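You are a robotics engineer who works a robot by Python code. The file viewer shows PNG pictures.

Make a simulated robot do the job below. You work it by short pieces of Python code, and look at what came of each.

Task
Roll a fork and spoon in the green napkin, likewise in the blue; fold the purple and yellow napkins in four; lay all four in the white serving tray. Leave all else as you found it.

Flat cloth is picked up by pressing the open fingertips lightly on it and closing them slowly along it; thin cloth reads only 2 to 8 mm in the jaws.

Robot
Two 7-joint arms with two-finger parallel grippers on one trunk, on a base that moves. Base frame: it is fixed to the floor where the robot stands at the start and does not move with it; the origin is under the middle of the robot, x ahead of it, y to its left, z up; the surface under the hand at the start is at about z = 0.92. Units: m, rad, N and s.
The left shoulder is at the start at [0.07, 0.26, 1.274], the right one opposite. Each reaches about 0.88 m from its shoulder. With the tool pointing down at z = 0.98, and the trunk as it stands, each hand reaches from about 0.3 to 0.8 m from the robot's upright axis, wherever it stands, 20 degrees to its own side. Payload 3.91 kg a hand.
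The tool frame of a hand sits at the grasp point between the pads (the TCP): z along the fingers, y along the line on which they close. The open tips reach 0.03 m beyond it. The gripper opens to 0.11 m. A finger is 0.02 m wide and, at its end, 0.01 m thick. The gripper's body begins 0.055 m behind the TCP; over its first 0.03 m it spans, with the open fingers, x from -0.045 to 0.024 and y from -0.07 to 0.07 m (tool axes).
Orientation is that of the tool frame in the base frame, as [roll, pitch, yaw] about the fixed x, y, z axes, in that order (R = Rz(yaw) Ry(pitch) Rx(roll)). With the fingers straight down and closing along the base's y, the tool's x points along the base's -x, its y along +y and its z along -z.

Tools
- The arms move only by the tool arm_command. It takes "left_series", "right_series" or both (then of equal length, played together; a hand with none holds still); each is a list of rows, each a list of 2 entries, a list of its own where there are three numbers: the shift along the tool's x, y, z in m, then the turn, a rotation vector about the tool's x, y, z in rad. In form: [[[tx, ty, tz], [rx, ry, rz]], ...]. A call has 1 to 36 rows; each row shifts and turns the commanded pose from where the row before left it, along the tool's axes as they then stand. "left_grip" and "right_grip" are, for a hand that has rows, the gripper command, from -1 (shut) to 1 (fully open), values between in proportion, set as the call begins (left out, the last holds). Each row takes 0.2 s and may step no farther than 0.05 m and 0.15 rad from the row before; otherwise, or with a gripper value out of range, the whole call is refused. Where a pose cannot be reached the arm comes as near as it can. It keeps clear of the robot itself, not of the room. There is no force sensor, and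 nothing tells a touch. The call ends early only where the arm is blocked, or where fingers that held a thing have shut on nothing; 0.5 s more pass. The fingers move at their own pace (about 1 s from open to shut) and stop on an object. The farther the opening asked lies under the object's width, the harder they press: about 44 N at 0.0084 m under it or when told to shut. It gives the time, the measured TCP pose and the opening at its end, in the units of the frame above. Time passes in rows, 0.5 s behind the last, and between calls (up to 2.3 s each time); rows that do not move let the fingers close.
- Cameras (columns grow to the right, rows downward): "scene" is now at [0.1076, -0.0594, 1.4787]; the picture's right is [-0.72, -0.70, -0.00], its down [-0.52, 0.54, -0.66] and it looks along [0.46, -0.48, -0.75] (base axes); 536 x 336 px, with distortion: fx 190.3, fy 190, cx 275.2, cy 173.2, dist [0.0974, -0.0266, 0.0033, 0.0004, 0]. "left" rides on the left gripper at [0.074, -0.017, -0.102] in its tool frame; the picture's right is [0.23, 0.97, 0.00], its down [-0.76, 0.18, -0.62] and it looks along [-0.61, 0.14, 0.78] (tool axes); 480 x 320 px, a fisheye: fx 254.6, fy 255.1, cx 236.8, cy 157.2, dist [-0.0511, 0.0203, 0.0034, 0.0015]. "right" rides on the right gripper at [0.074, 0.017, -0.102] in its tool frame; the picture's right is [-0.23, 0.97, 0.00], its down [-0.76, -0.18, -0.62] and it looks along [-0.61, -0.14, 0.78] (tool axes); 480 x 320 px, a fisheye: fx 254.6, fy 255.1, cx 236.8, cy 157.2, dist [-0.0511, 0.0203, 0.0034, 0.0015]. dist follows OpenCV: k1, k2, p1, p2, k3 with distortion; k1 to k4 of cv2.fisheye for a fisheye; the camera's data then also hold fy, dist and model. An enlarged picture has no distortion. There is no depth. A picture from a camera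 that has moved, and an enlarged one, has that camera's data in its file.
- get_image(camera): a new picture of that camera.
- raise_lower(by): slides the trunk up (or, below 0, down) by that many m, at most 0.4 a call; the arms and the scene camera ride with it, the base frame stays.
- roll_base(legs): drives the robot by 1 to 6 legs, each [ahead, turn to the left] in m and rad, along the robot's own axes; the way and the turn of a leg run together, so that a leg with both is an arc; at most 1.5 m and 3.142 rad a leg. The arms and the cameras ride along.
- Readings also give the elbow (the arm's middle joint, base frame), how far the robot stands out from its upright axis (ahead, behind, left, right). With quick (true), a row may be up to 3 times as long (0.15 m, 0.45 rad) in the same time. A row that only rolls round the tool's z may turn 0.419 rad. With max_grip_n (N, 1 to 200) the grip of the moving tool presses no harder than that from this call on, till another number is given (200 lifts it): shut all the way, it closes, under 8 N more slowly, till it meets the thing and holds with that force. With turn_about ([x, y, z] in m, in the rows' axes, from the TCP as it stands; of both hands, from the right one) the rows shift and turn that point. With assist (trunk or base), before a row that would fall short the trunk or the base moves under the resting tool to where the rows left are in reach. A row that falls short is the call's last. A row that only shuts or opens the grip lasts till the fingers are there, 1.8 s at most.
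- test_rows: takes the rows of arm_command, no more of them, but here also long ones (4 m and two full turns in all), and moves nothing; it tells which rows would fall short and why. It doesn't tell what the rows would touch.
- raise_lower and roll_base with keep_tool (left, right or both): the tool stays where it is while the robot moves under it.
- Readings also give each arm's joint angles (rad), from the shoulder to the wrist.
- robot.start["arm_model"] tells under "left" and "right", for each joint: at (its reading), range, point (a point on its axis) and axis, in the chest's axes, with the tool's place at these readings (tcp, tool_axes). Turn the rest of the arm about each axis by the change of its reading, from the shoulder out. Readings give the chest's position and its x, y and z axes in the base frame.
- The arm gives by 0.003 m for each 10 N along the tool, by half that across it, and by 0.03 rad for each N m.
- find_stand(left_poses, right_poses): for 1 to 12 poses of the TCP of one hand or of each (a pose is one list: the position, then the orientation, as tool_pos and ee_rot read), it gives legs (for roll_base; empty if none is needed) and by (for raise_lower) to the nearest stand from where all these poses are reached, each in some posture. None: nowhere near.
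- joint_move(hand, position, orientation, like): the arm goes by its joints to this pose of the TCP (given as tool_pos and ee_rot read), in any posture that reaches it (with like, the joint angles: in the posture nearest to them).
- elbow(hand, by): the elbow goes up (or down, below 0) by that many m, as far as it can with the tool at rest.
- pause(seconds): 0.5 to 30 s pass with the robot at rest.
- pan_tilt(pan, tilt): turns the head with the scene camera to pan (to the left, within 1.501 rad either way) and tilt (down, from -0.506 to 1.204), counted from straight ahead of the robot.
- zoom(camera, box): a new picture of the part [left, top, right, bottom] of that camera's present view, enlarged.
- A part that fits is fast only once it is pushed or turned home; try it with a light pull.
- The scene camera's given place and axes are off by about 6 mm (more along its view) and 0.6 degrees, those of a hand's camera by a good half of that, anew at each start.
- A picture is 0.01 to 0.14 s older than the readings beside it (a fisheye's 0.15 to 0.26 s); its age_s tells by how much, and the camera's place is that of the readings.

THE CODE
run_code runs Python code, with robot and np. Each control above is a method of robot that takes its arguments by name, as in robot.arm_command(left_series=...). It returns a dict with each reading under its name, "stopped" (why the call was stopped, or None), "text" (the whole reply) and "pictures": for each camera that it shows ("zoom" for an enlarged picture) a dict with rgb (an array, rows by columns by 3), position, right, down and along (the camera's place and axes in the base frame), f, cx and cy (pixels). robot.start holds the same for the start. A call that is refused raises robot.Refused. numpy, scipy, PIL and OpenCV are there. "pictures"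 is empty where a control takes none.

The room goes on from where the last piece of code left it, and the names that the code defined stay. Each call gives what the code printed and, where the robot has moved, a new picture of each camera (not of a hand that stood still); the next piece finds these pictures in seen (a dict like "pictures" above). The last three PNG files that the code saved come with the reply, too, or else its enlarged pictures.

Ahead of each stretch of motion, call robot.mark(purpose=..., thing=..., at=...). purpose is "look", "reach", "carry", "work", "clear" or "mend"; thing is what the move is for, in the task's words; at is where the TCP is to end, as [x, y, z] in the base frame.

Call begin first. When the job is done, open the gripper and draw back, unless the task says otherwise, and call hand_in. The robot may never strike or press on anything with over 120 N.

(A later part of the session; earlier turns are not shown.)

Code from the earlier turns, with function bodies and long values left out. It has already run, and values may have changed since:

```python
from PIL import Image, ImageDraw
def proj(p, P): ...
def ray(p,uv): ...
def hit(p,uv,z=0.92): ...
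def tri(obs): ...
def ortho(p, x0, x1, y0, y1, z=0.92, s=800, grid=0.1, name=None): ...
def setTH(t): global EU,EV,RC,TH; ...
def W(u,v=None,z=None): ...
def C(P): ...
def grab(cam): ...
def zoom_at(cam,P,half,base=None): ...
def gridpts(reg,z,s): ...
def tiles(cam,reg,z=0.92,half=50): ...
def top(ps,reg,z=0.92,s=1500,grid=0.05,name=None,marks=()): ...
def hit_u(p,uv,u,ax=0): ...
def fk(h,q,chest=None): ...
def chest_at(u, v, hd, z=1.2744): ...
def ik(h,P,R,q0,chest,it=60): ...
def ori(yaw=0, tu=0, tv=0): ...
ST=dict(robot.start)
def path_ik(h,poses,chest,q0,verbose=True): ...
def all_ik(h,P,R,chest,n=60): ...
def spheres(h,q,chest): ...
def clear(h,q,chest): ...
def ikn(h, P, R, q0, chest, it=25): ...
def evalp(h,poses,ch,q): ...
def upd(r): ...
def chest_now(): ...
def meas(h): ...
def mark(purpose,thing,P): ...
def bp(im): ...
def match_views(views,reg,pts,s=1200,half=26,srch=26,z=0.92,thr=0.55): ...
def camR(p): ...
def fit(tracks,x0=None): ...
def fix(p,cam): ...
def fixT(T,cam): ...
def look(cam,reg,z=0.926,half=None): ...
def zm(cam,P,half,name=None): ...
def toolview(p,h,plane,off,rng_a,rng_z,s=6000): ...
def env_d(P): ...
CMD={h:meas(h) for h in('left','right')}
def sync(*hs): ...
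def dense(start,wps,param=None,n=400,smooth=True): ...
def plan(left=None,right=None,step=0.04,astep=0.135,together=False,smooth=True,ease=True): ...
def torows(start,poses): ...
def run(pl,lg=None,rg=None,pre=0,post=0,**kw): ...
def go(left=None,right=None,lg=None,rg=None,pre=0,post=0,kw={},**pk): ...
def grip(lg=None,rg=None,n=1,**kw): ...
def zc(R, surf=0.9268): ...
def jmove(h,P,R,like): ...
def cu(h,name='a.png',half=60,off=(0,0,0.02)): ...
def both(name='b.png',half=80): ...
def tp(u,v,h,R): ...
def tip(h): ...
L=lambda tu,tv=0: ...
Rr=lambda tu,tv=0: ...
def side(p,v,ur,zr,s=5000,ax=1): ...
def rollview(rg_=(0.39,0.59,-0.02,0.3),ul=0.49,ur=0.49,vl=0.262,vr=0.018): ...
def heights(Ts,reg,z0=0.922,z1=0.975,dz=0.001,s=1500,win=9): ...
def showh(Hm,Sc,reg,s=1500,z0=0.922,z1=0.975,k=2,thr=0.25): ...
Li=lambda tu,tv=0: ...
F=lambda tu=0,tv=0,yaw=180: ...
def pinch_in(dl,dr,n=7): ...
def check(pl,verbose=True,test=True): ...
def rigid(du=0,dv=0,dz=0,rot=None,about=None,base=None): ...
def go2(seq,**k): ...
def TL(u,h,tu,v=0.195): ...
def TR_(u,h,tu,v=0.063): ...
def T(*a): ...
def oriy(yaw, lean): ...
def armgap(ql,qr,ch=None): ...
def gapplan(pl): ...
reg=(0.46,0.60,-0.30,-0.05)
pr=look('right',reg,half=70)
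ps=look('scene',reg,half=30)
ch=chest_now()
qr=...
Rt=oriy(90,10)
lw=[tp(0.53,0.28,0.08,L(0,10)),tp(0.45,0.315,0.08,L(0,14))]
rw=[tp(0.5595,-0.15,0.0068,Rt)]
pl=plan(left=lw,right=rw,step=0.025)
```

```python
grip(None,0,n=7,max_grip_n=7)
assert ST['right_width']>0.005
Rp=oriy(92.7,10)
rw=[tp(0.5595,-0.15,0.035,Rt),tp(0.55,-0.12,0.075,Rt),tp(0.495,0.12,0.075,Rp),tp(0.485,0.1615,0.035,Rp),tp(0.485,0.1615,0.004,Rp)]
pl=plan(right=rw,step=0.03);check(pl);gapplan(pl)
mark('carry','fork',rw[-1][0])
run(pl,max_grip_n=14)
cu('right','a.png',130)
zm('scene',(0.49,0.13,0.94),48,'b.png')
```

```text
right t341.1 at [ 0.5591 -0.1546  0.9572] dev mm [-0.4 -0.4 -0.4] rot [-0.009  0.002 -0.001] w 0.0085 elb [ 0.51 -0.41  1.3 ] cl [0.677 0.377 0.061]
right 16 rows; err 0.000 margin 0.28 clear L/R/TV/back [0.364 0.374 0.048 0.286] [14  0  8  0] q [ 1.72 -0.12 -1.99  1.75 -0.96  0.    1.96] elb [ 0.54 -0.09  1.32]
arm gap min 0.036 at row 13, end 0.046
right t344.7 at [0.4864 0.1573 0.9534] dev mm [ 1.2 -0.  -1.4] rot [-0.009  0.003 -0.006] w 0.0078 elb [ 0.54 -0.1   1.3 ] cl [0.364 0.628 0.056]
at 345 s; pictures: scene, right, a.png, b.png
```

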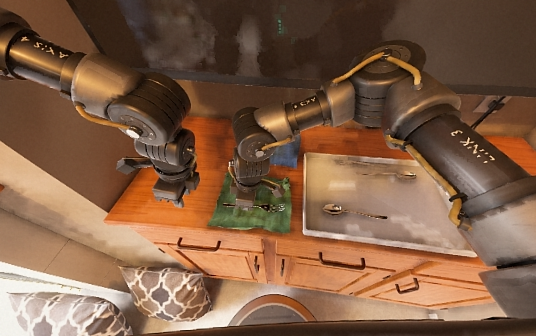

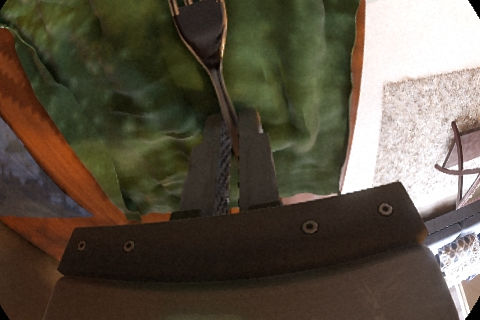

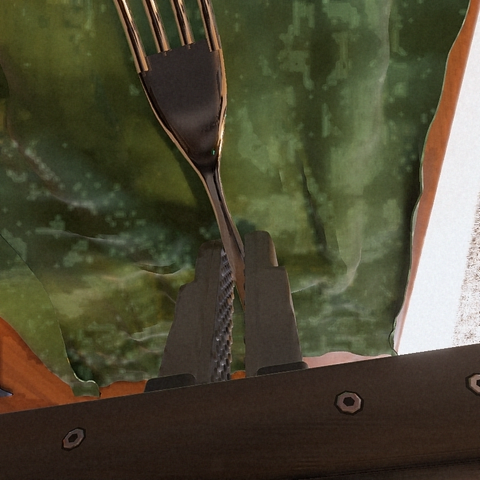

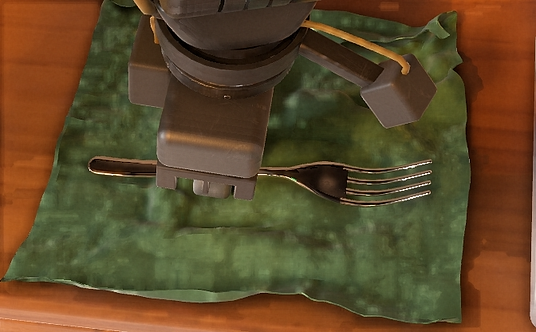

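```python
grip(None,0.018,n=3)
Rs=oriy(89.3,10)
rw=[tp(0.485,0.158,0.04,Rp),tp(0.488,0.11,0.075,Rp),tp(0.498,-0.14,0.075,Rs),tp(0.4995,-0.19,0.04,Rs),tp(0.4995,-0.19,0.0068,Rs)]
pl=plan(right=rw,step=0.035);check(pl)
mark('reach','spoon',rw[-1][0])
run(pl)
cu('right','a.png',60)
reg=(0.40,0.64,-0.01,0.28)
top(look('scene',reg,half=30),reg,z=0.93,s=3300,grid=0.02,name='b.png')
```

```text
right t345.7 at [0.4864 0.1574 0.9532] dev mm [ 1.2  0.1 -1.6] rot [-0.009  0.003 -0.006] w 0.0178 elb [ 0.54 -0.1   1.3 ] cl [0.363 0.628 0.056]
right 14 rows; err 0.000 margin 0.13 clear L/R/TV/back [0.365 0.333 0.049 0.291] [ 0 12  4  4] q [ 1.77  0.89 -2.12  2.32 -1.02 -0.16  1.5 ] elb [ 0.48 -0.46  1.31]
right t349.0 at [ 0.4992 -0.1955  0.958 ] dev mm [-0.2 -1.3  0.4] rot [-0.002  0.002 -0.005] w 0.0178 elb [ 0.48 -0.46  1.29] cl [0.718 0.328 0.114]
at 349 s; pictures: scene, right, a.png, b.png
```

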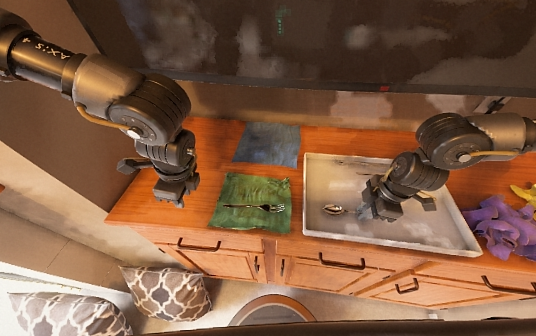

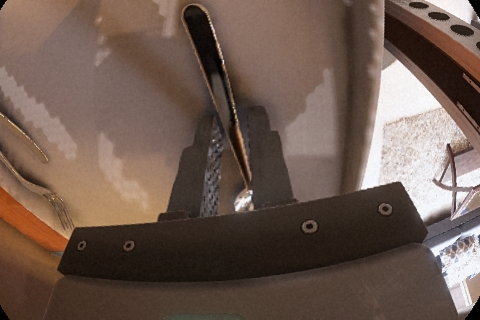

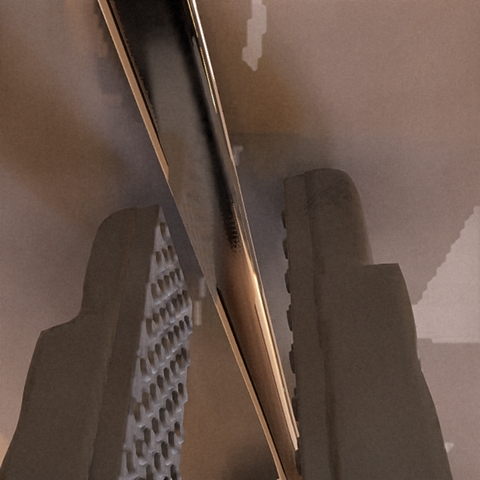

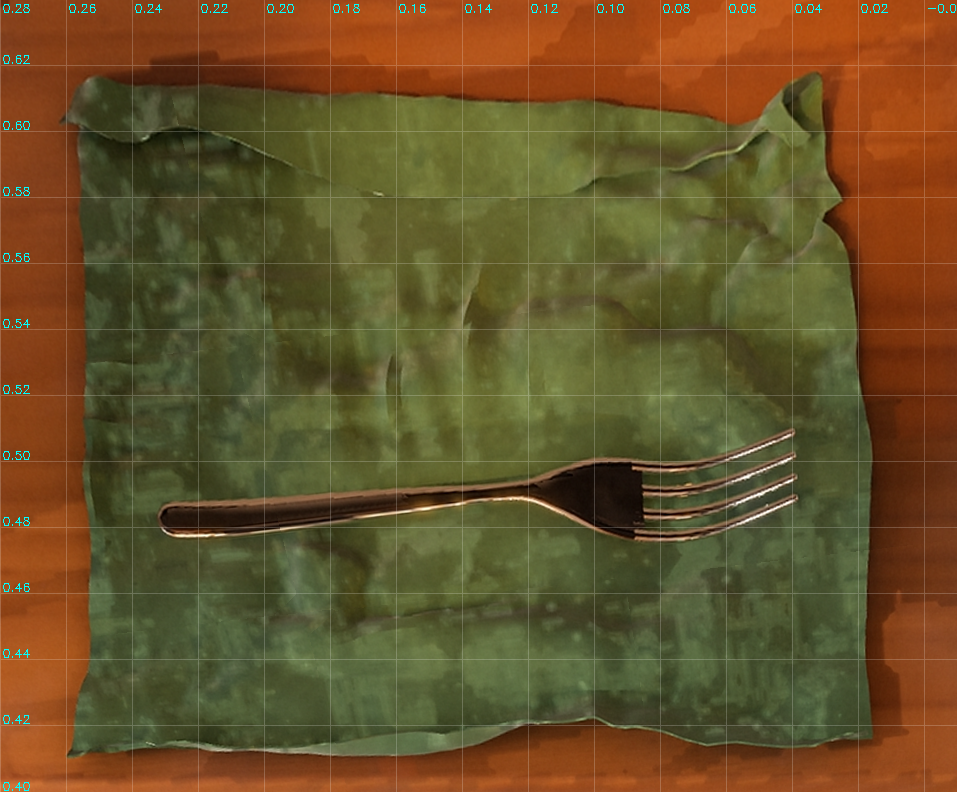

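```python
grip(None,0,n=7,max_grip_n=7)
assert ST['right_width']>0.005
Rp=oriy(94,10)
rw=[tp(0.4995,-0.19,0.035,Rs),tp(0.50,-0.16,0.078,Rs),tp(0.504,0.07,0.078,Rp),tp(0.5048,0.115,0.04,Rp),tp(0.5048,0.115,0.0165,Rp)]
pl=plan(right=rw,step=0.03);check(pl);gapplan(pl)
mark('carry','spoon',rw[-1][0])
run(pl,max_grip_n=14)
cu('right','a.png',110)
zm('scene',(0.49,0.13,0.94),42,'b.png')
zm('left',(0.495,0.21,0.935),60,'c.png')
```

```text
right t351.6 at [ 0.4993 -0.1951  0.9583] dev mm [-0.1 -1.   0.7] rot [-0.002  0.002 -0.005] w 0.0086 elb [ 0.48 -0.46  1.29] cl [0.718 0.328 0.114]
right 15 rows; err 0.000 margin 0.13 clear L/R/TV/back [0.41  0.328 0.047 0.289] [13  0 14 14] q [ 1.75  0.01 -2.    1.85 -0.95  0.01  1.9 ] elb [ 0.55 -0.14  1.33]
arm gap min 0.086 at row 13, end 0.089
right t355.2 at [0.5059 0.1109 0.9655] dev mm [ 0.8  0.1 -1.8] rot [-0.007  0.003 -0.007] w 0.0084 elb [ 0.56 -0.15  1.31] cl [0.41  0.619 0.043]
at 355 s; pictures: scene, right, a.png, b.png, c.png
```

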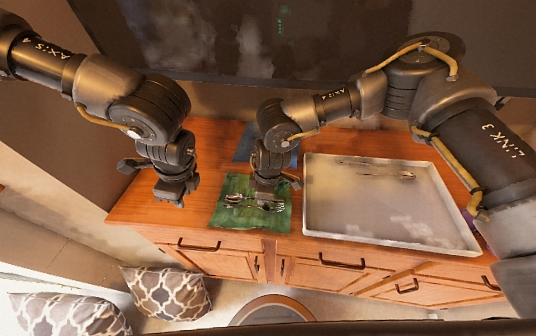

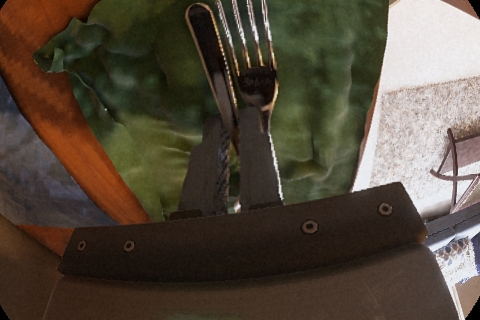

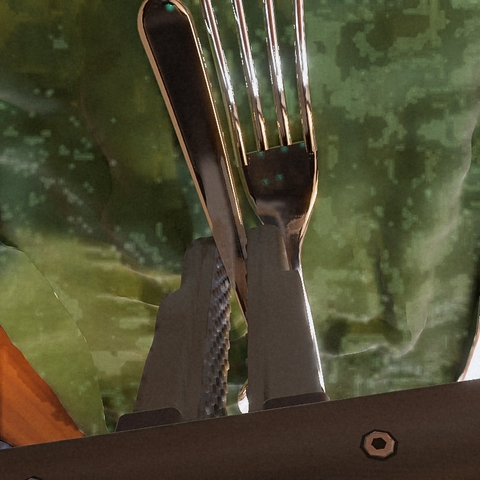

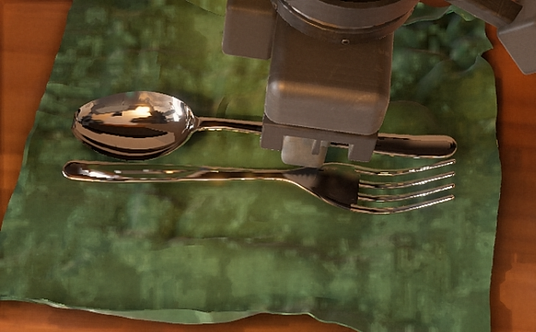

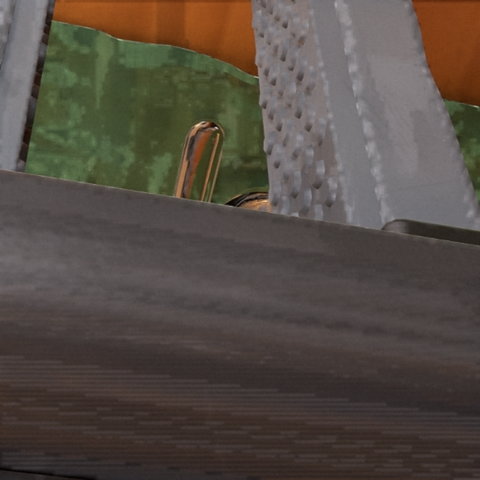

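```python
run({'right':[tp(0.5048,0.115,0.0145,Rp)]})
grip(None,0.016,n=3)
mark('reach','green napkin',(0.425,0.03,0.99))
rw=[tp(0.504,0.11,0.045,Rp),tp(0.46,0.04,0.06,Rr(0,3))]
lw=[tp(0.445,0.255,0.06,L(0,5))]
pl=plan(left=lw,right=rw,step=0.03);check(pl);gapplan(pl)
run(pl)
reg=(0.40,0.64,-0.01,0.28)
top(look('scene',reg,half=30),reg,z=0.93,s=3300,grid=0.02,name='b.png')
both('a.png',130)
```

```text
right t355.6 at [0.5063 0.1109 0.9642] dev mm [ 1.2  0.  -1.1] rot [-0.007  0.003 -0.008] w 0.0084 elb [ 0.56 -0.15  1.3 ] cl [0.41  0.619 0.043]
right t356.6 at [0.5063 0.111  0.9641] dev mm [ 1.2  0.2 -1.2] rot [-0.007  0.003 -0.007] w 0.0164 elb [ 0.56 -0.15  1.3 ] cl [0.41  0.619 0.043]
left 5 rows; err 0.000 margin 0.24 clear L/R/TV/back [0.039 1.045 0.164 0.397] [0 4 4 0] q [ 1.97  0.29 -2.14  2.27 -1.07  0.04  1.71] elb [0.44 0.43 1.4 ]
right 5 rows; err 0.000 margin 0.36 clear L/R/TV/back [0.411 0.612 0.044 0.286] [0 4 0 0] q [ 1.88  0.08 -1.96  2.16 -1.06  0.04  2.19] elb [ 0.55 -0.17  1.38]
arm gap min 0.076 at row 1, end 0.092
left t358.1 at [0.4451 0.2547 1.0115] dev mm [0.1 1.7 0.4] rot [0.002 0.002 0.002] w 0.0289 elb [0.44 0.44 1.39] cl [0.039 1.046 0.163]
right t358.1 at [0.4602 0.039  1.01  ] dev mm [ 0.2  0.3 -1.2] rot [-0.003 -0.006  0.   ] w 0.0164 elb [ 0.55 -0.17  1.35] cl [0.469 0.608 0.045]
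at 358 s; pictures: scene, right, left, b.png, a.png
```

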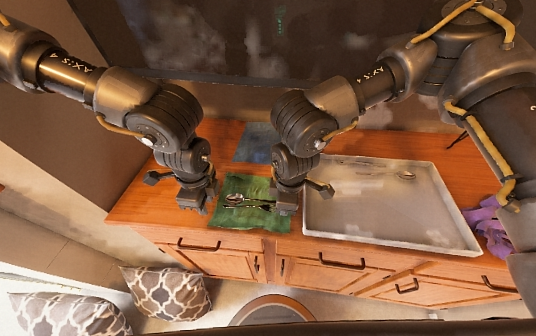

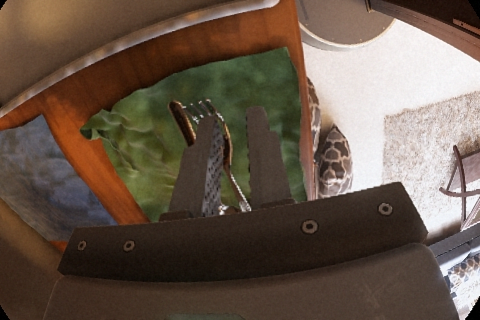

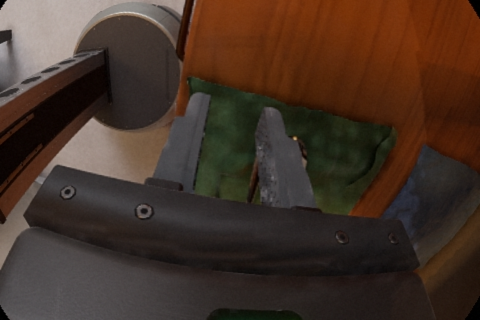

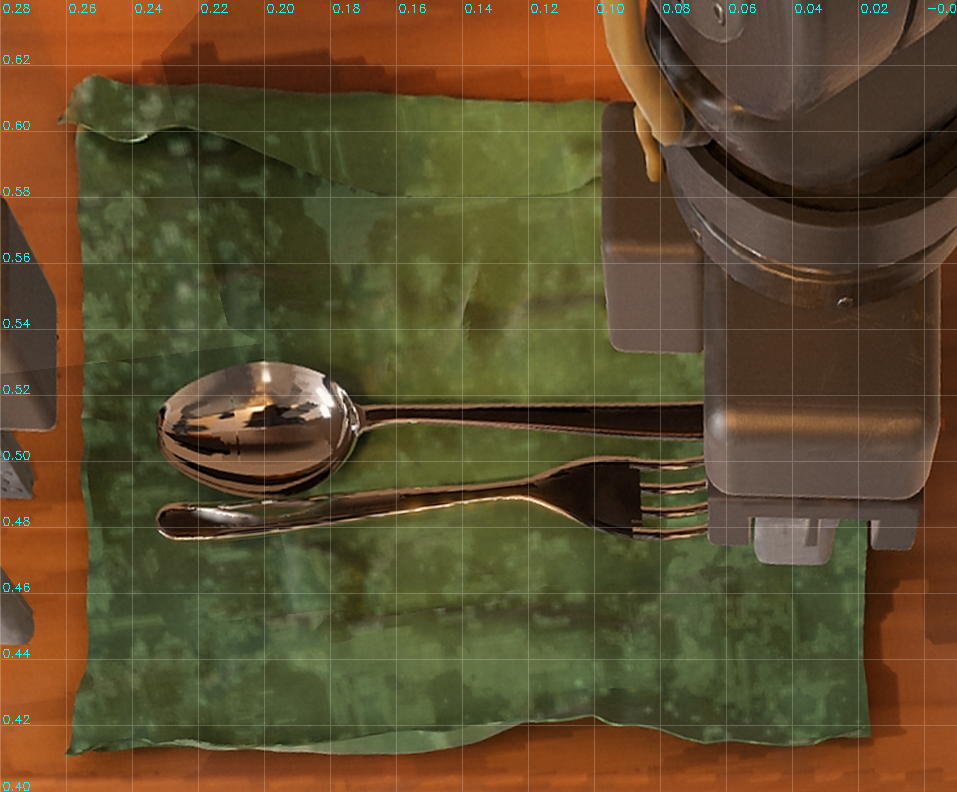

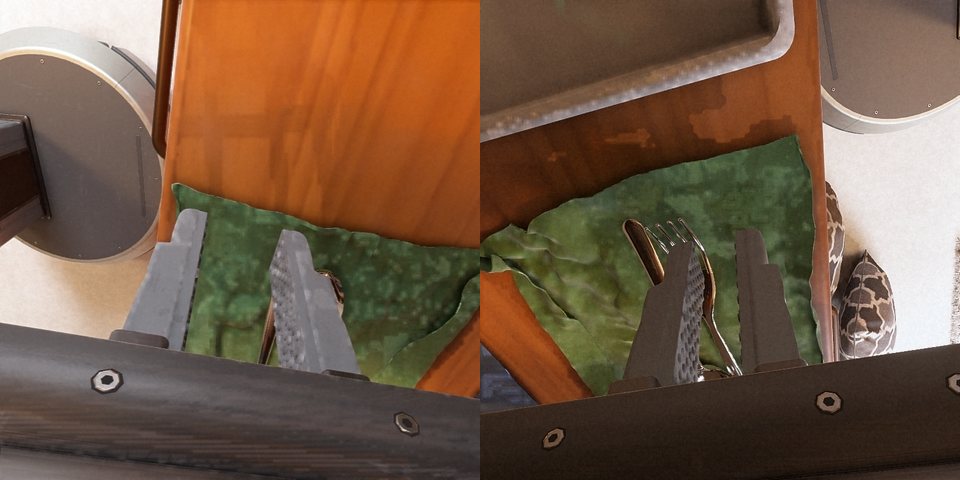

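```python
out=[]
for h,reg,P in(('left',(0.395,0.445,0.20,0.275),(0.415,0.245,0.93)),('right',(0.395,0.445,0.0,0.075),(0.415,0.03,0.93))):
    a=zm(h,P,45);b=zm('scene',P,28)
    print(h,np.round(C(a['position']),3))
    out.append(np.hstack([top([p],reg,z=0.927,s=7000,grid=0.01) for p in(b,a)]))
Image.fromarray(np.vstack(out)).save('a.png')
```

```text
left [0.43  0.317 1.119]
right [ 0.441 -0.042  1.109]
at 358 s; pictures: a.png
```

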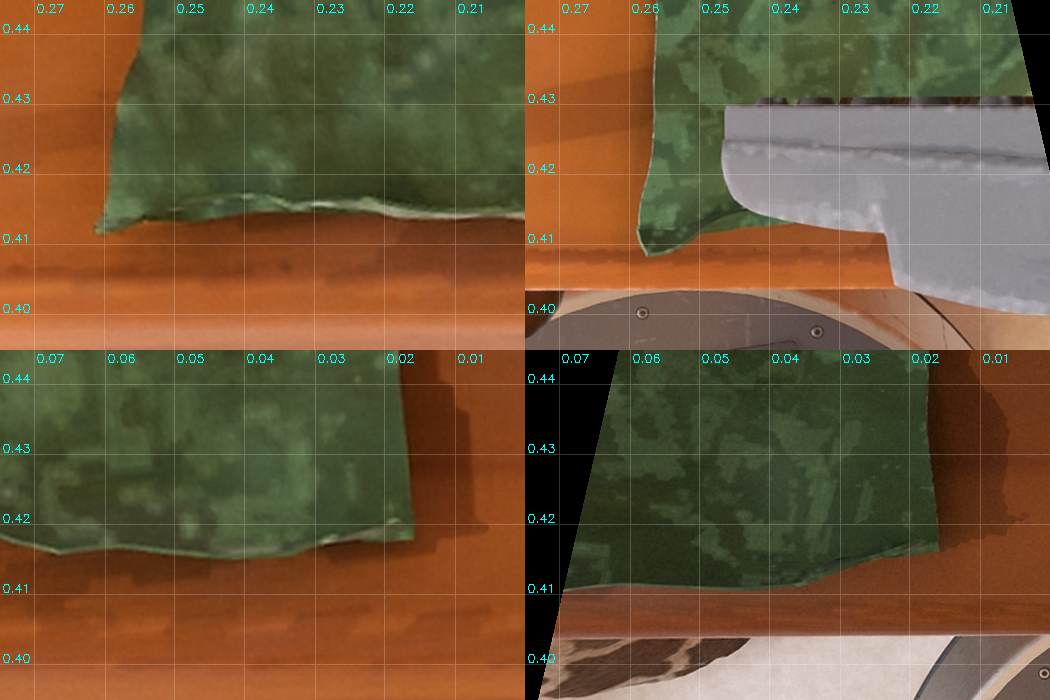

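```python
Rl=L(0,2);R_r=Rr(0,0)
lw=[tp(0.416,0.242,0.025,Rl),tp(0.416,0.242,-0.0012,Rl)]
rw=[tp(0.4155,0.033,0.025,R_r),tp(0.4155,0.033,-0.0012,R_r)]
pl=plan(left=lw,right=rw,step=0.016);check(pl)
mark('reach','green napkin',lw[-1][0])
run(pl,lg=0.02,rg=0.02)
both('a.png',50)
```

```text
left 7 rows; err 0.000 margin 0.17 clear L/R/TV/back [0.044 1.043 0.146 0.388] [0 2 6 6] q [ 1.8   0.28 -2.16  2.3  -1.06 -0.16  1.76] elb [0.45 0.43 1.34]
right 7 rows; err 0.000 margin 0.27 clear L/R/TV/back [0.463 0.611 0.049 0.291] [6 0 0 0] q [ 1.77 -0.05 -2.06  2.2  -1.04 -0.11  2.32] elb [ 0.55 -0.12  1.34]
left t360.0 at [0.4156 0.2424 0.9515] dev mm [-0.4  1.3  1.5] rot [ 0.003 -0.004 -0.   ] w 0.02 elb [0.45 0.43 1.33] cl [0.044 1.045 0.148]
right t360.0 at [0.4156 0.033  0.9507] dev mm [ 0.1 -0.   0.7] rot [-0.004 -0.004 -0.002] w 0.0204 elb [ 0.55 -0.13  1.3 ] cl [0.461 0.623 0.047]
at 360 s; pictures: scene, right, left, a.png
```

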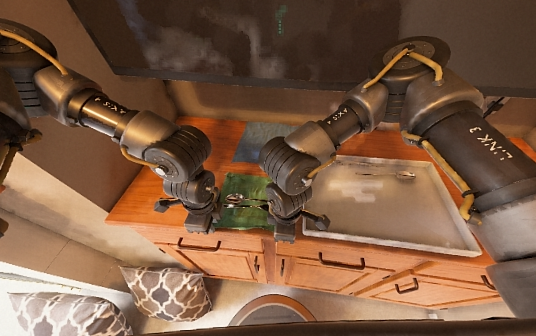

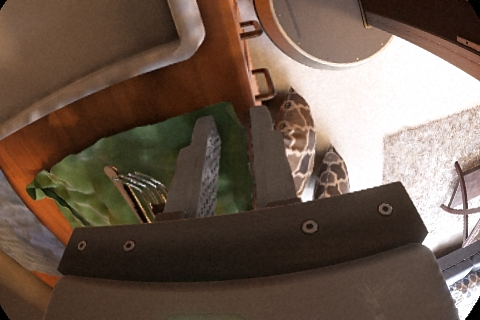

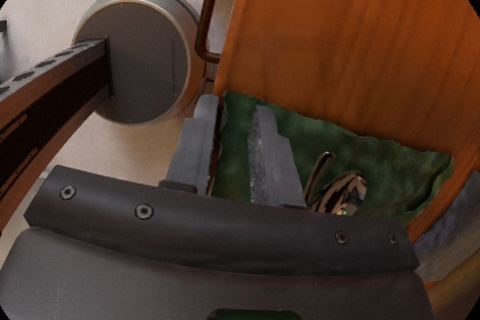

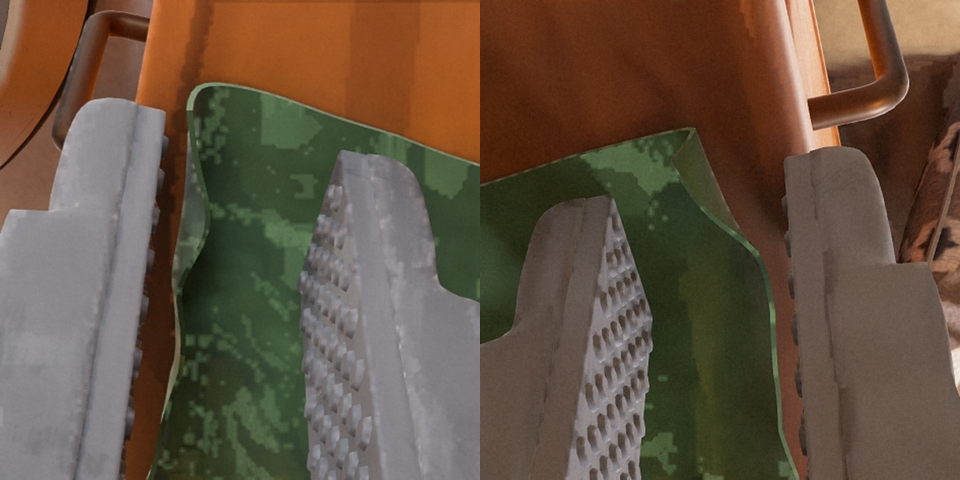

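```python
pinch_in([0.005,0,0.0003],[0.005,0,0.0003],n=5)
assert min(ST['left_width'],ST['right_width'])>0.0004
lw=[tp(0.432,0.242,0.022,L(0,2)),tp(0.465,0.242,0.045,L(-6,2)),tp(0.497,0.242,0.036,L(-18,2)),tp(0.513,0.242,0.024,L(-24,2))]
rw=[tp(0.432,0.033,0.022,Rr(0,0)),tp(0.465,0.033,0.045,Rr(-6,0)),tp(0.497,0.033,0.036,Rr(-18,0)),tp(0.513,0.033,0.024,Rr(-24,0))]
pl=plan(left=lw,right=rw,together=True,step=0.014);check(pl)
mark('work','green napkin',lw[-1][0])
run(pl,max_grip_n=20)
both('a.png',110)
zm('scene',(0.51,0.135,0.94),45,'b.png')
```

```text
left t362.2 at [0.4201 0.2429 0.9517] dev mm [-0.9  1.8  1.4] rot [ 0.    -0.004 -0.   ] w 0.0022 elb [0.45 0.44 1.33] cl [0.041 1.047 0.148]
right t362.2 at [0.4206 0.0332 0.9508] dev mm [0.1 0.2 0.5] rot [-0.007  0.001 -0.002] w 0.0018 elb [ 0.55 -0.14  1.3 ] cl [0.461 0.622 0.046]
left 11 rows; err 0.000 margin 0.23 clear L/R/TV/back [0.042 1.03  0.038 0.264] [ 3 10 10 10] q [ 1.81  0.13 -2.24  1.55 -1.13  0.63  1.18] elb [0.47 0.37 1.35]
right 11 rows; err 0.000 margin 0.31 clear L/R/TV/back [0.464 0.603 0.037 0.264] [ 0  7 10 10] q [ 1.76  0.1  -2.1   1.62 -1.    0.58  1.69] elb [ 0.56 -0.18  1.33]
left t364.9 at [0.522  0.2428 0.9736] dev mm [-0.8  1.6  0.5] rot [0.001 0.002 0.   ] w 0.0019 elb [0.47 0.38 1.34] cl [0.097 1.031 0.037]
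right t364.9 at [0.5227 0.0328 0.9723] dev mm [-0.1 -0.2 -0.8] rot [-0.005 -0.005  0.   ] w 0.0016 elb [ 0.56 -0.19  1.3 ] cl [0.465 0.602 0.034]
at 365 s; pictures: scene, right, left, a.png, b.png
```

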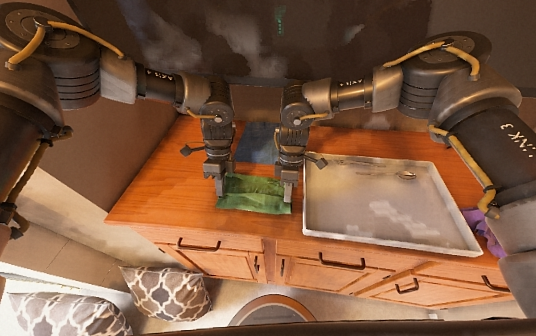

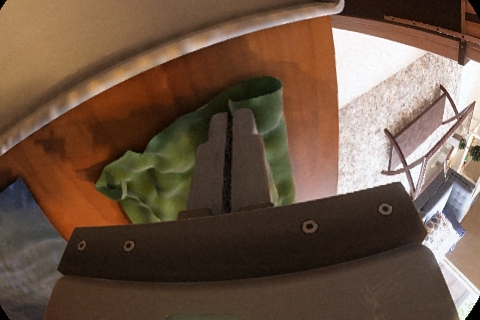

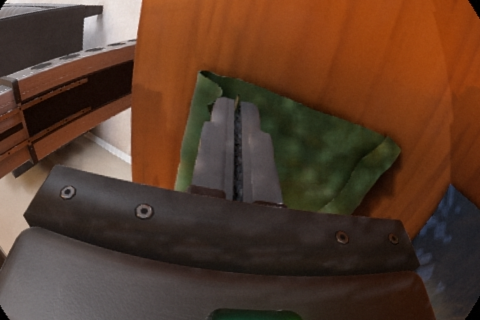

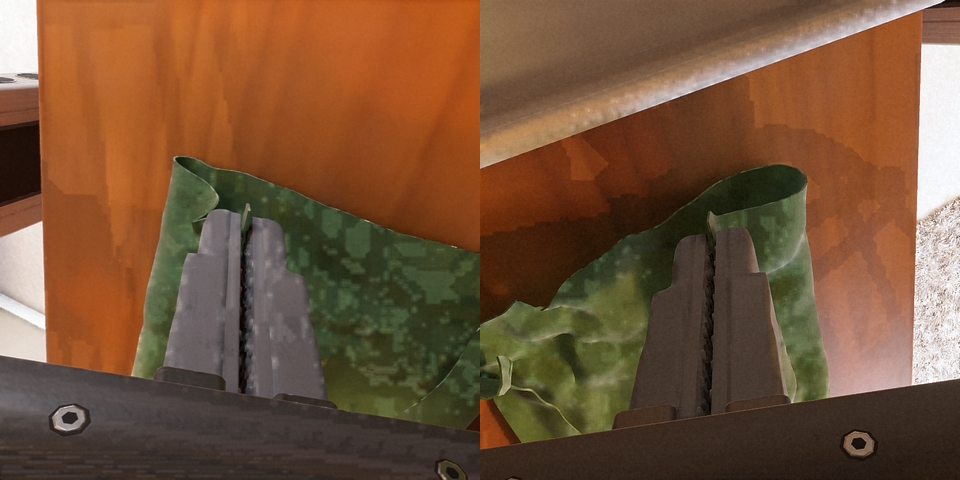

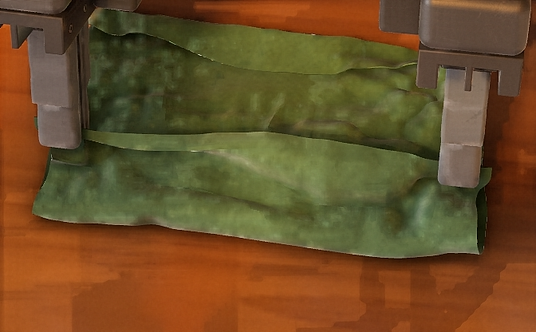

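```python
lw=[tp(0.527,0.242,0.021,L(-20,2))];rw=[tp(0.524,0.033,0.021,Rr(-20,0))]
pl=plan(left=lw,right=rw,together=True,step=0.007);check(pl)
run(pl)
reg=(0.44,0.64,-0.01,0.28)
top(look('scene',reg,half=30),reg,z=0.93,s=3300,grid=0.02,name='b.png')
both('a.png',70)
```

```text
left 3 rows; err 0.000 margin 0.30 clear L/R/TV/back [0.099 1.03  0.037 0.264] [2 0 0 2] q [ 1.81  0.14 -2.22  1.55 -1.13  0.56  1.19] elb [0.47 0.38 1.34]
right 3 rows; err 0.000 margin 0.33 clear L/R/TV/back [0.466 0.603 0.035 0.265] [2 0 0 0] q [ 1.74  0.12 -2.05  1.63 -1.07  0.49  1.67] elb [ 0.56 -0.18  1.32]
left t366.1 at [0.5349 0.2428 0.9714] dev mm [-0.3  1.6  0.7] rot [0.004 0.003 0.003] w 0.0019 elb [0.47 0.38 1.34] cl [0.095 1.033 0.036]
right t366.1 at [0.533  0.0329 0.97  ] dev mm [ 0.8 -0.1 -0.8] rot [-0.007 -0.    -0.002] w 0.0016 elb [ 0.56 -0.19  1.31] cl [0.465 0.602 0.035]
at 366 s; pictures: scene, right, left, b.png, a.png
```

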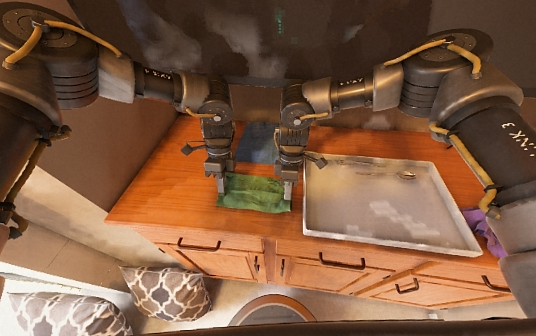

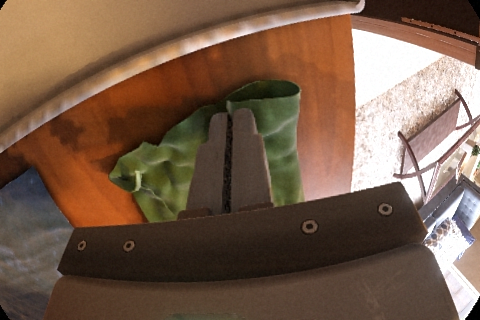

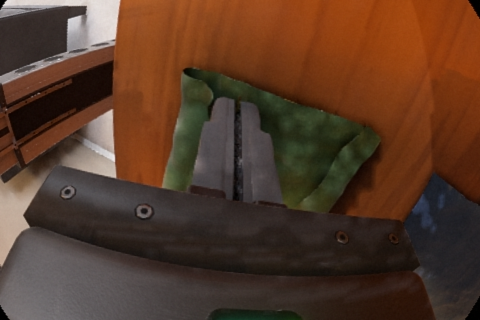

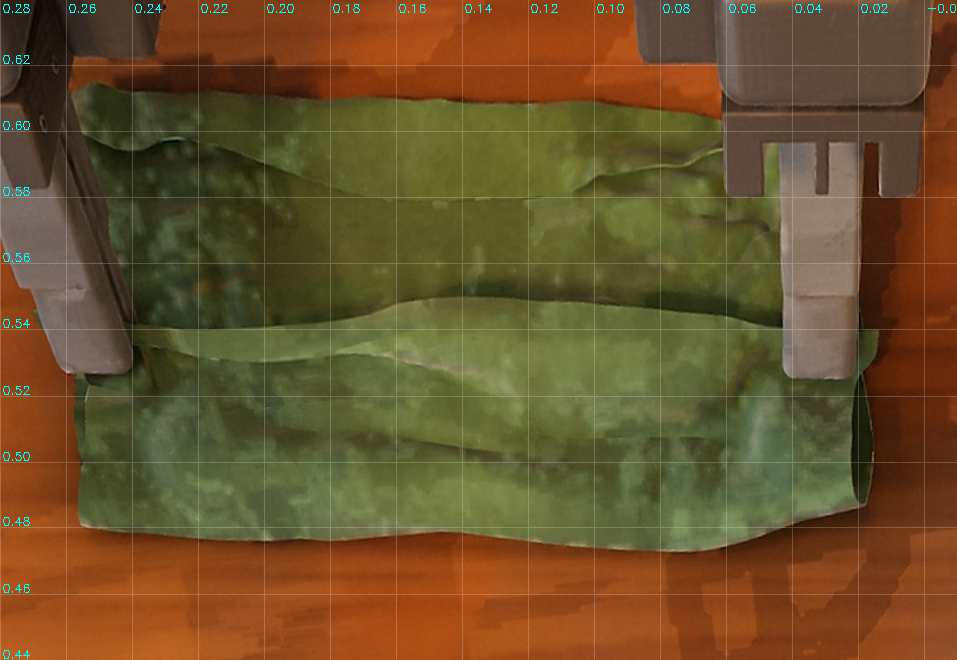

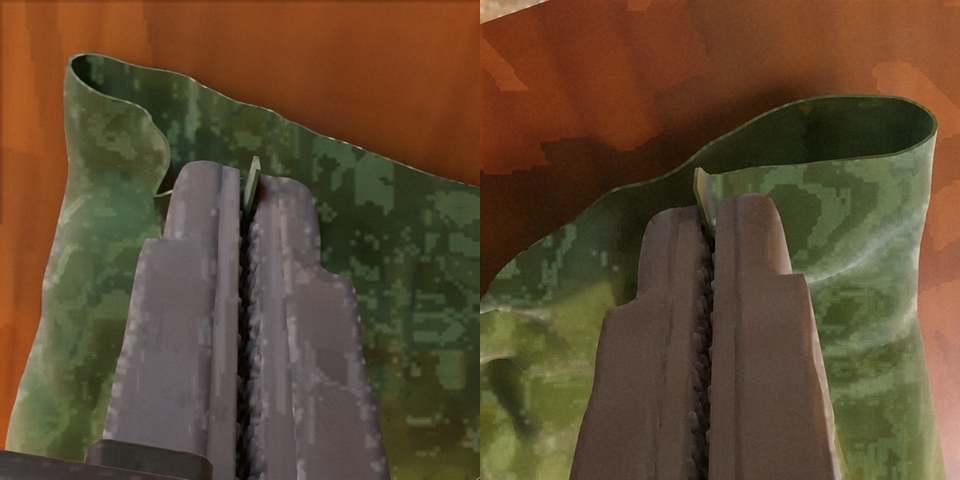

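```python
lw=[tp(0.535,0.242,0.012,L(-20,2))];rw=[tp(0.529,0.033,0.012,Rr(-20,0))]
pl=plan(left=lw,right=rw,together=True,step=0.007);check(pl)
run(pl)
grip(0.016,0.016,n=3)
lw=[tp(0.546,0.243,0.032,L(-16,2)),tp(0.595,0.24,0.05,L(3,3))];rw=[tp(0.54,0.032,0.032,Rr(-16,0)),tp(0.595,0.036,0.055,Rr(3,0))]
pl=plan(left=lw,right=rw,together=True,step=0.02);check(pl)
mark('reach','green napkin',lw[-1][0])
run(pl)
reg=(0.44,0.64,-0.01,0.28)
top(look('scene',reg,half=30),reg,z=0.93,s=3300,grid=0.02,name='b.png')
pa=zm('left',(0.60,0.235,0.935),45);pb=zm('right',(0.597,0.04,0.935),45)
Image.fromarray(np.hstack([pa['rgb'],pb['rgb']])).save('a.png')
```

```text
left 3 rows; err 0.000 margin 0.32 clear L/R/TV/back [0.098 1.031 0.03  0.256] [0 2 2 2] q [ 1.78  0.13 -2.22  1.5  -1.13  0.56  1.15] elb [0.47 0.37 1.34]
right 3 rows; err 0.000 margin 0.34 clear L/R/TV/back [0.466 0.603 0.033 0.262] [2 0 2 2] q [ 1.72  0.11 -2.05  1.6  -1.07  0.49  1.65] elb [ 0.56 -0.18  1.32]
left t367.1 at [0.5427 0.2429 0.9627] dev mm [-0.5  1.7  1. ] rot [0.004 0.003 0.003] w 0.0019 elb [0.47 0.37 1.33] cl [0.101 1.032 0.029]
right t367.1 at [0.5376 0.0325 0.9606] dev mm [ 0.4 -0.5 -1.2] rot [-0.007 -0.    -0.002] w 0.0016 elb [ 0.56 -0.18  1.3 ] cl [0.465 0.604 0.03 ]
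left t368.3 at [0.543  0.2429 0.9624] dev mm [-0.3  1.7  0.7] rot [0.004 0.005 0.003] w 0.0159 elb [0.47 0.37 1.33] cl [0.102 1.031 0.029]
right t368.3 at [0.5379 0.0325 0.9614] dev mm [ 0.7 -0.5 -0.4] rot [-0.007  0.002 -0.002] w 0.0157 elb [ 0.56 -0.18  1.3 ] cl [0.465 0.604 0.03 ]
left 5 rows; err 0.000 margin 0.32 clear L/R/TV/back [0.08  1.032 0.033 0.256] [4 0 0 4] q [ 1.88  0.2  -2.15  1.68 -1.07  0.19  1.3 ] elb [0.46 0.4  1.37]
right 5 rows; err 0.000 margin 0.33 clear L/R/TV/back [0.463 0.602 0.035 0.256] [4 1 0 4] q [ 1.88  0.1  -2.08  1.72 -1.07  0.18  1.76] elb [ 0.55 -0.18  1.37]
left t369.8 at [0.5931 0.2404 1.002 ] dev mm [-0.6  1.7  0.9] rot [ 0.006 -0.001  0.003] w 0.0159 elb [0.46 0.4  1.37] cl [0.077 1.037 0.043]
right t369.8 at [0.5941 0.036  1.0055] dev mm [ 0.3  0.  -0.7] rot [-0.009 -0.002 -0.004] w 0.0157 elb [ 0.55 -0.18  1.36] cl [0.461 0.605 0.041]
at 370 s; pictures: scene, right, left, b.png, a.png
```

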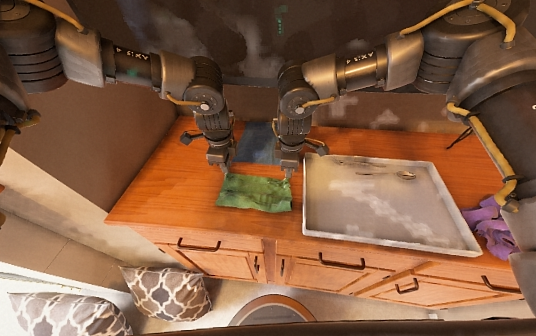

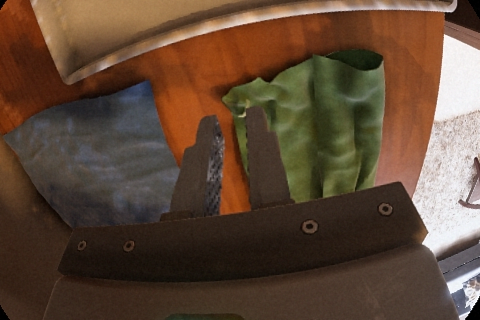

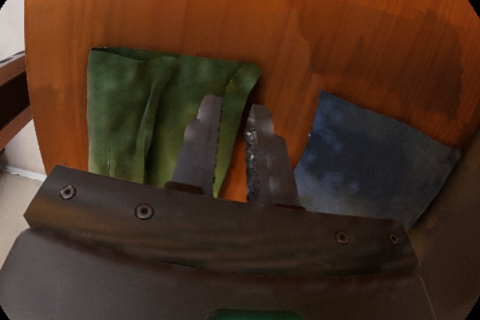

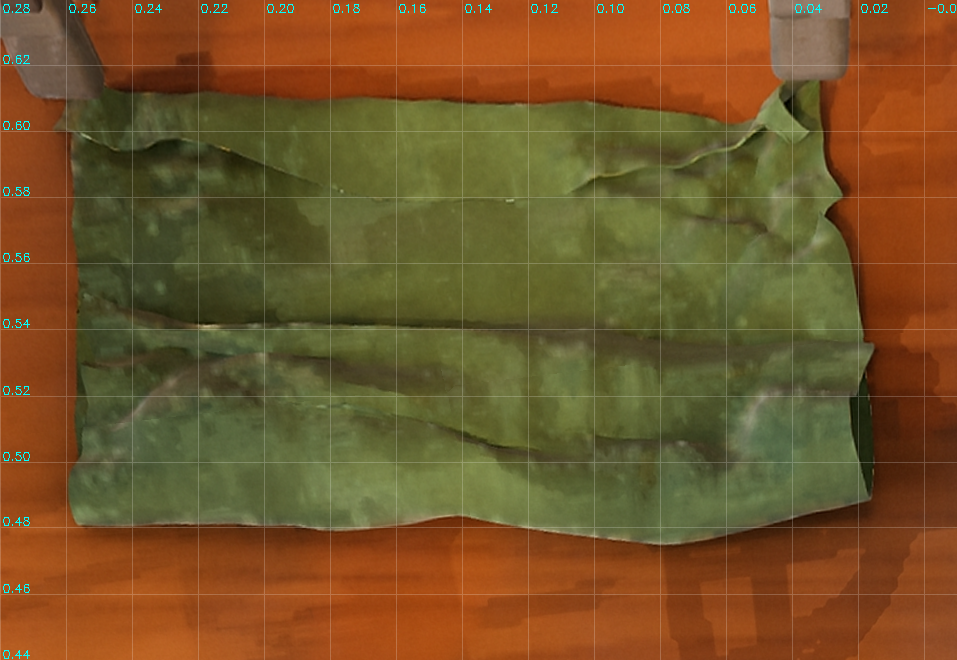

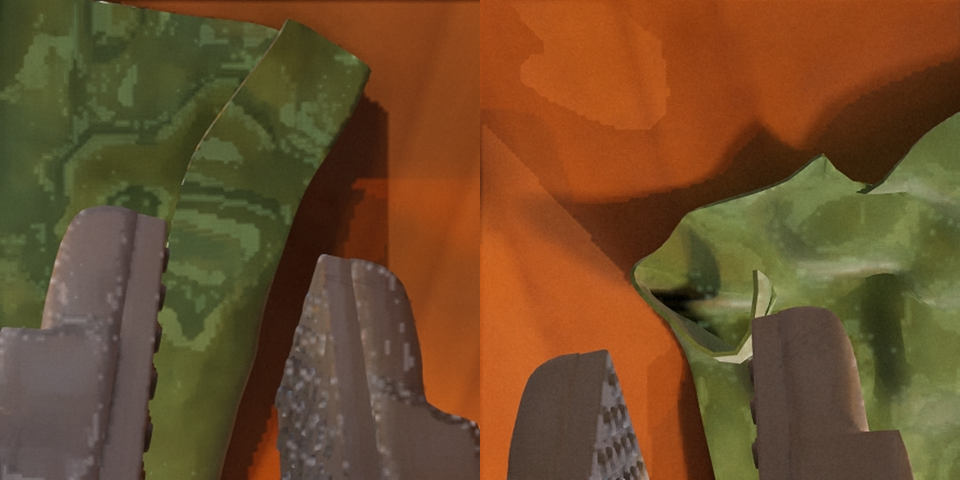

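```python
out=[]
for a,reg,P in((pa,(0.575,0.63,0.20,0.275),(0.60,0.235,0.935)),(pb,(0.575,0.63,0.01,0.085),(0.597,0.04,0.935))):
    b=zm('scene',P,28)
    print(np.round(C(a['position']),3))
    out.append(np.hstack([top([p],reg,z=0.927,s=7000,grid=0.01) for p in(b,a)]))
Image.fromarray(np.vstack(out)).save('a.png')
```

```text
[0.573 0.306 1.107]
[ 0.569 -0.039  1.108]
at 370 s; pictures: a.png
```

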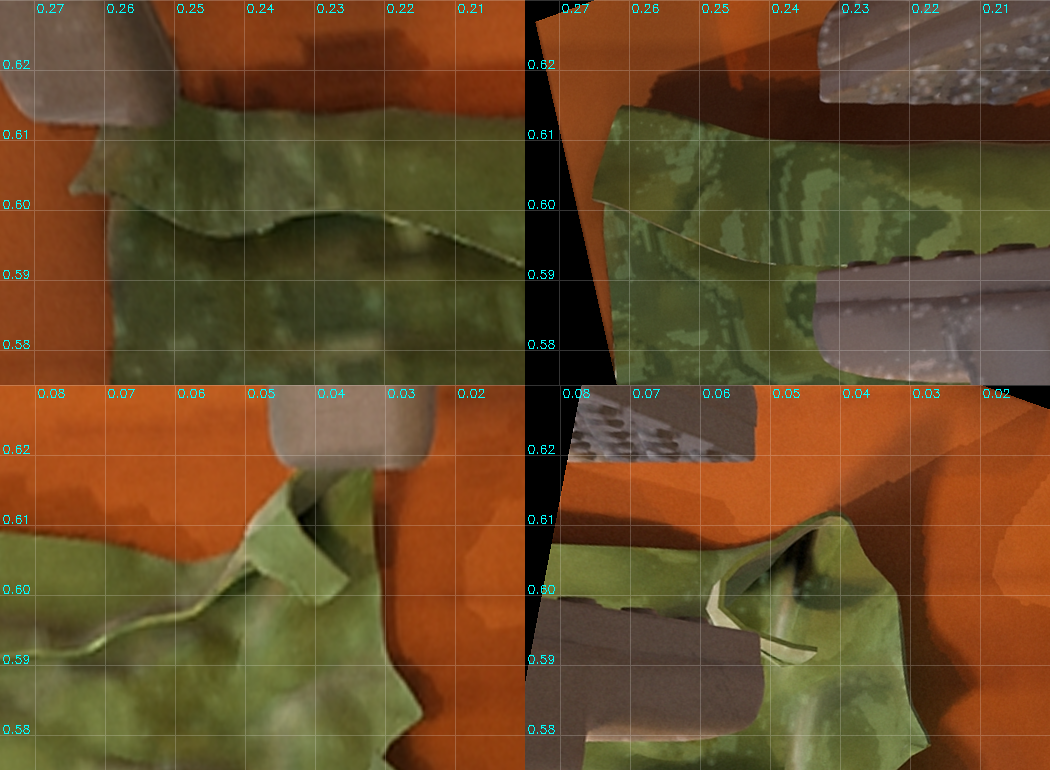

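```python
Rl=L(2,2);R_r=Rr(2,0)
pl=plan(left=[tp(0.6045,0.230,0.02,Rl),tp(0.6045,0.230,0.002,Rl)],right=[tp(0.5935,0.042,0.035,R_r),tp(0.5935,0.042,0.012,R_r)],step=0.014);check(pl)
run(pl,lg=0.036,rg=0.028)
both('a.png',55)
```

```text
left 5 rows; err 0.000 margin 0.38 clear L/R/TV/back [0.081 1.031 0.039 0.245] [0 2 1 3] q [ 1.76  0.17 -2.14  1.57 -1.06  0.14  1.23] elb [0.47 0.39 1.33]
right 5 rows; err 0.000 margin 0.33 clear L/R/TV/back [0.457 0.606 0.041 0.256] [2 0 0 4] q [ 1.78  0.08 -2.09  1.66 -1.06  0.13  1.72] elb [ 0.56 -0.17  1.34]
left t371.3 at [0.6039 0.2309 0.9537] dev mm [0.2 1.7 0.5] rot [0.    0.    0.003] w 0.0359 elb [0.47 0.39 1.34] cl [0.091 1.033 0.042]
right t371.3 at [0.5931 0.0413 0.9623] dev mm [ 0.5 -0.7 -0.9] rot [-0.003  0.    -0.002] w 0.0277 elb [ 0.56 -0.17  1.32] cl [0.457 0.609 0.041]
at 371 s; pictures: scene, right, left, a.png
```

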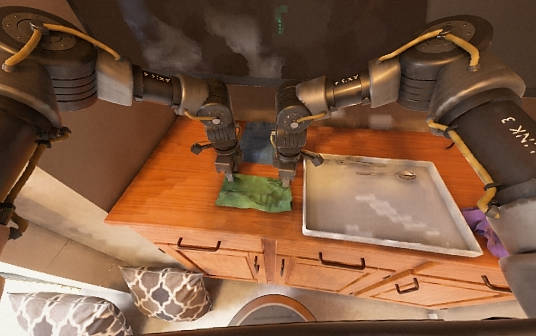

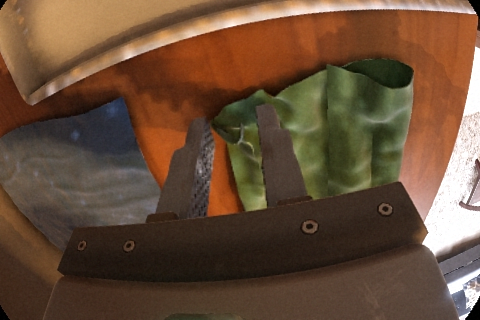

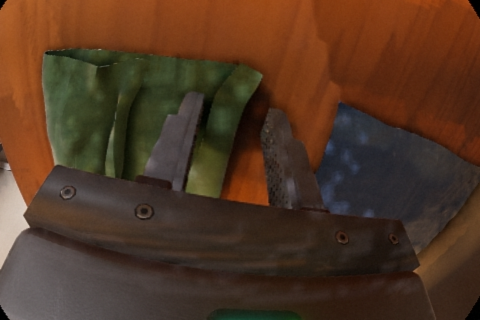

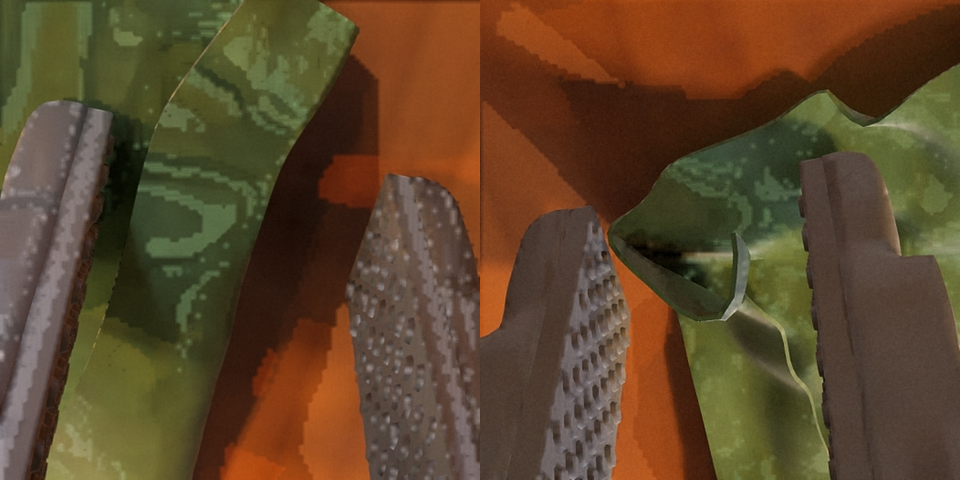

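```python
Pl,_=CMD['left'];Pr,_=CMD['right']
dz=[0,0.0005,0.002,0.004,0.006,0.008,0.009]
pl={'left':[(Pl+[0.0003*i,0,z],Rl) for i,z in enumerate(dz)],'right':[(Pr,R_r)]*len(dz)}
run(pl,lg=0,rg=0,post=2,max_grip_n=7)
both('a.png',55)
zm('scene',(0.56,0.135,0.94),45,'b.png')
```

```text
left t375.3 at [0.6057 0.2309 0.9628] dev mm [0.3 1.7 0.6] rot [0.    0.    0.003] w 0.0063 elb [0.47 0.39 1.34] cl [0.09  1.032 0.042]
right t375.3 at [0.5932 0.0417 0.9627] dev mm [ 0.5 -0.3 -0.5] rot [-0.003  0.    -0.004] w 0.0023 elb [ 0.56 -0.17  1.32] cl [0.456 0.609 0.041]
at 375 s; pictures: scene, right, left, a.png, b.png
```

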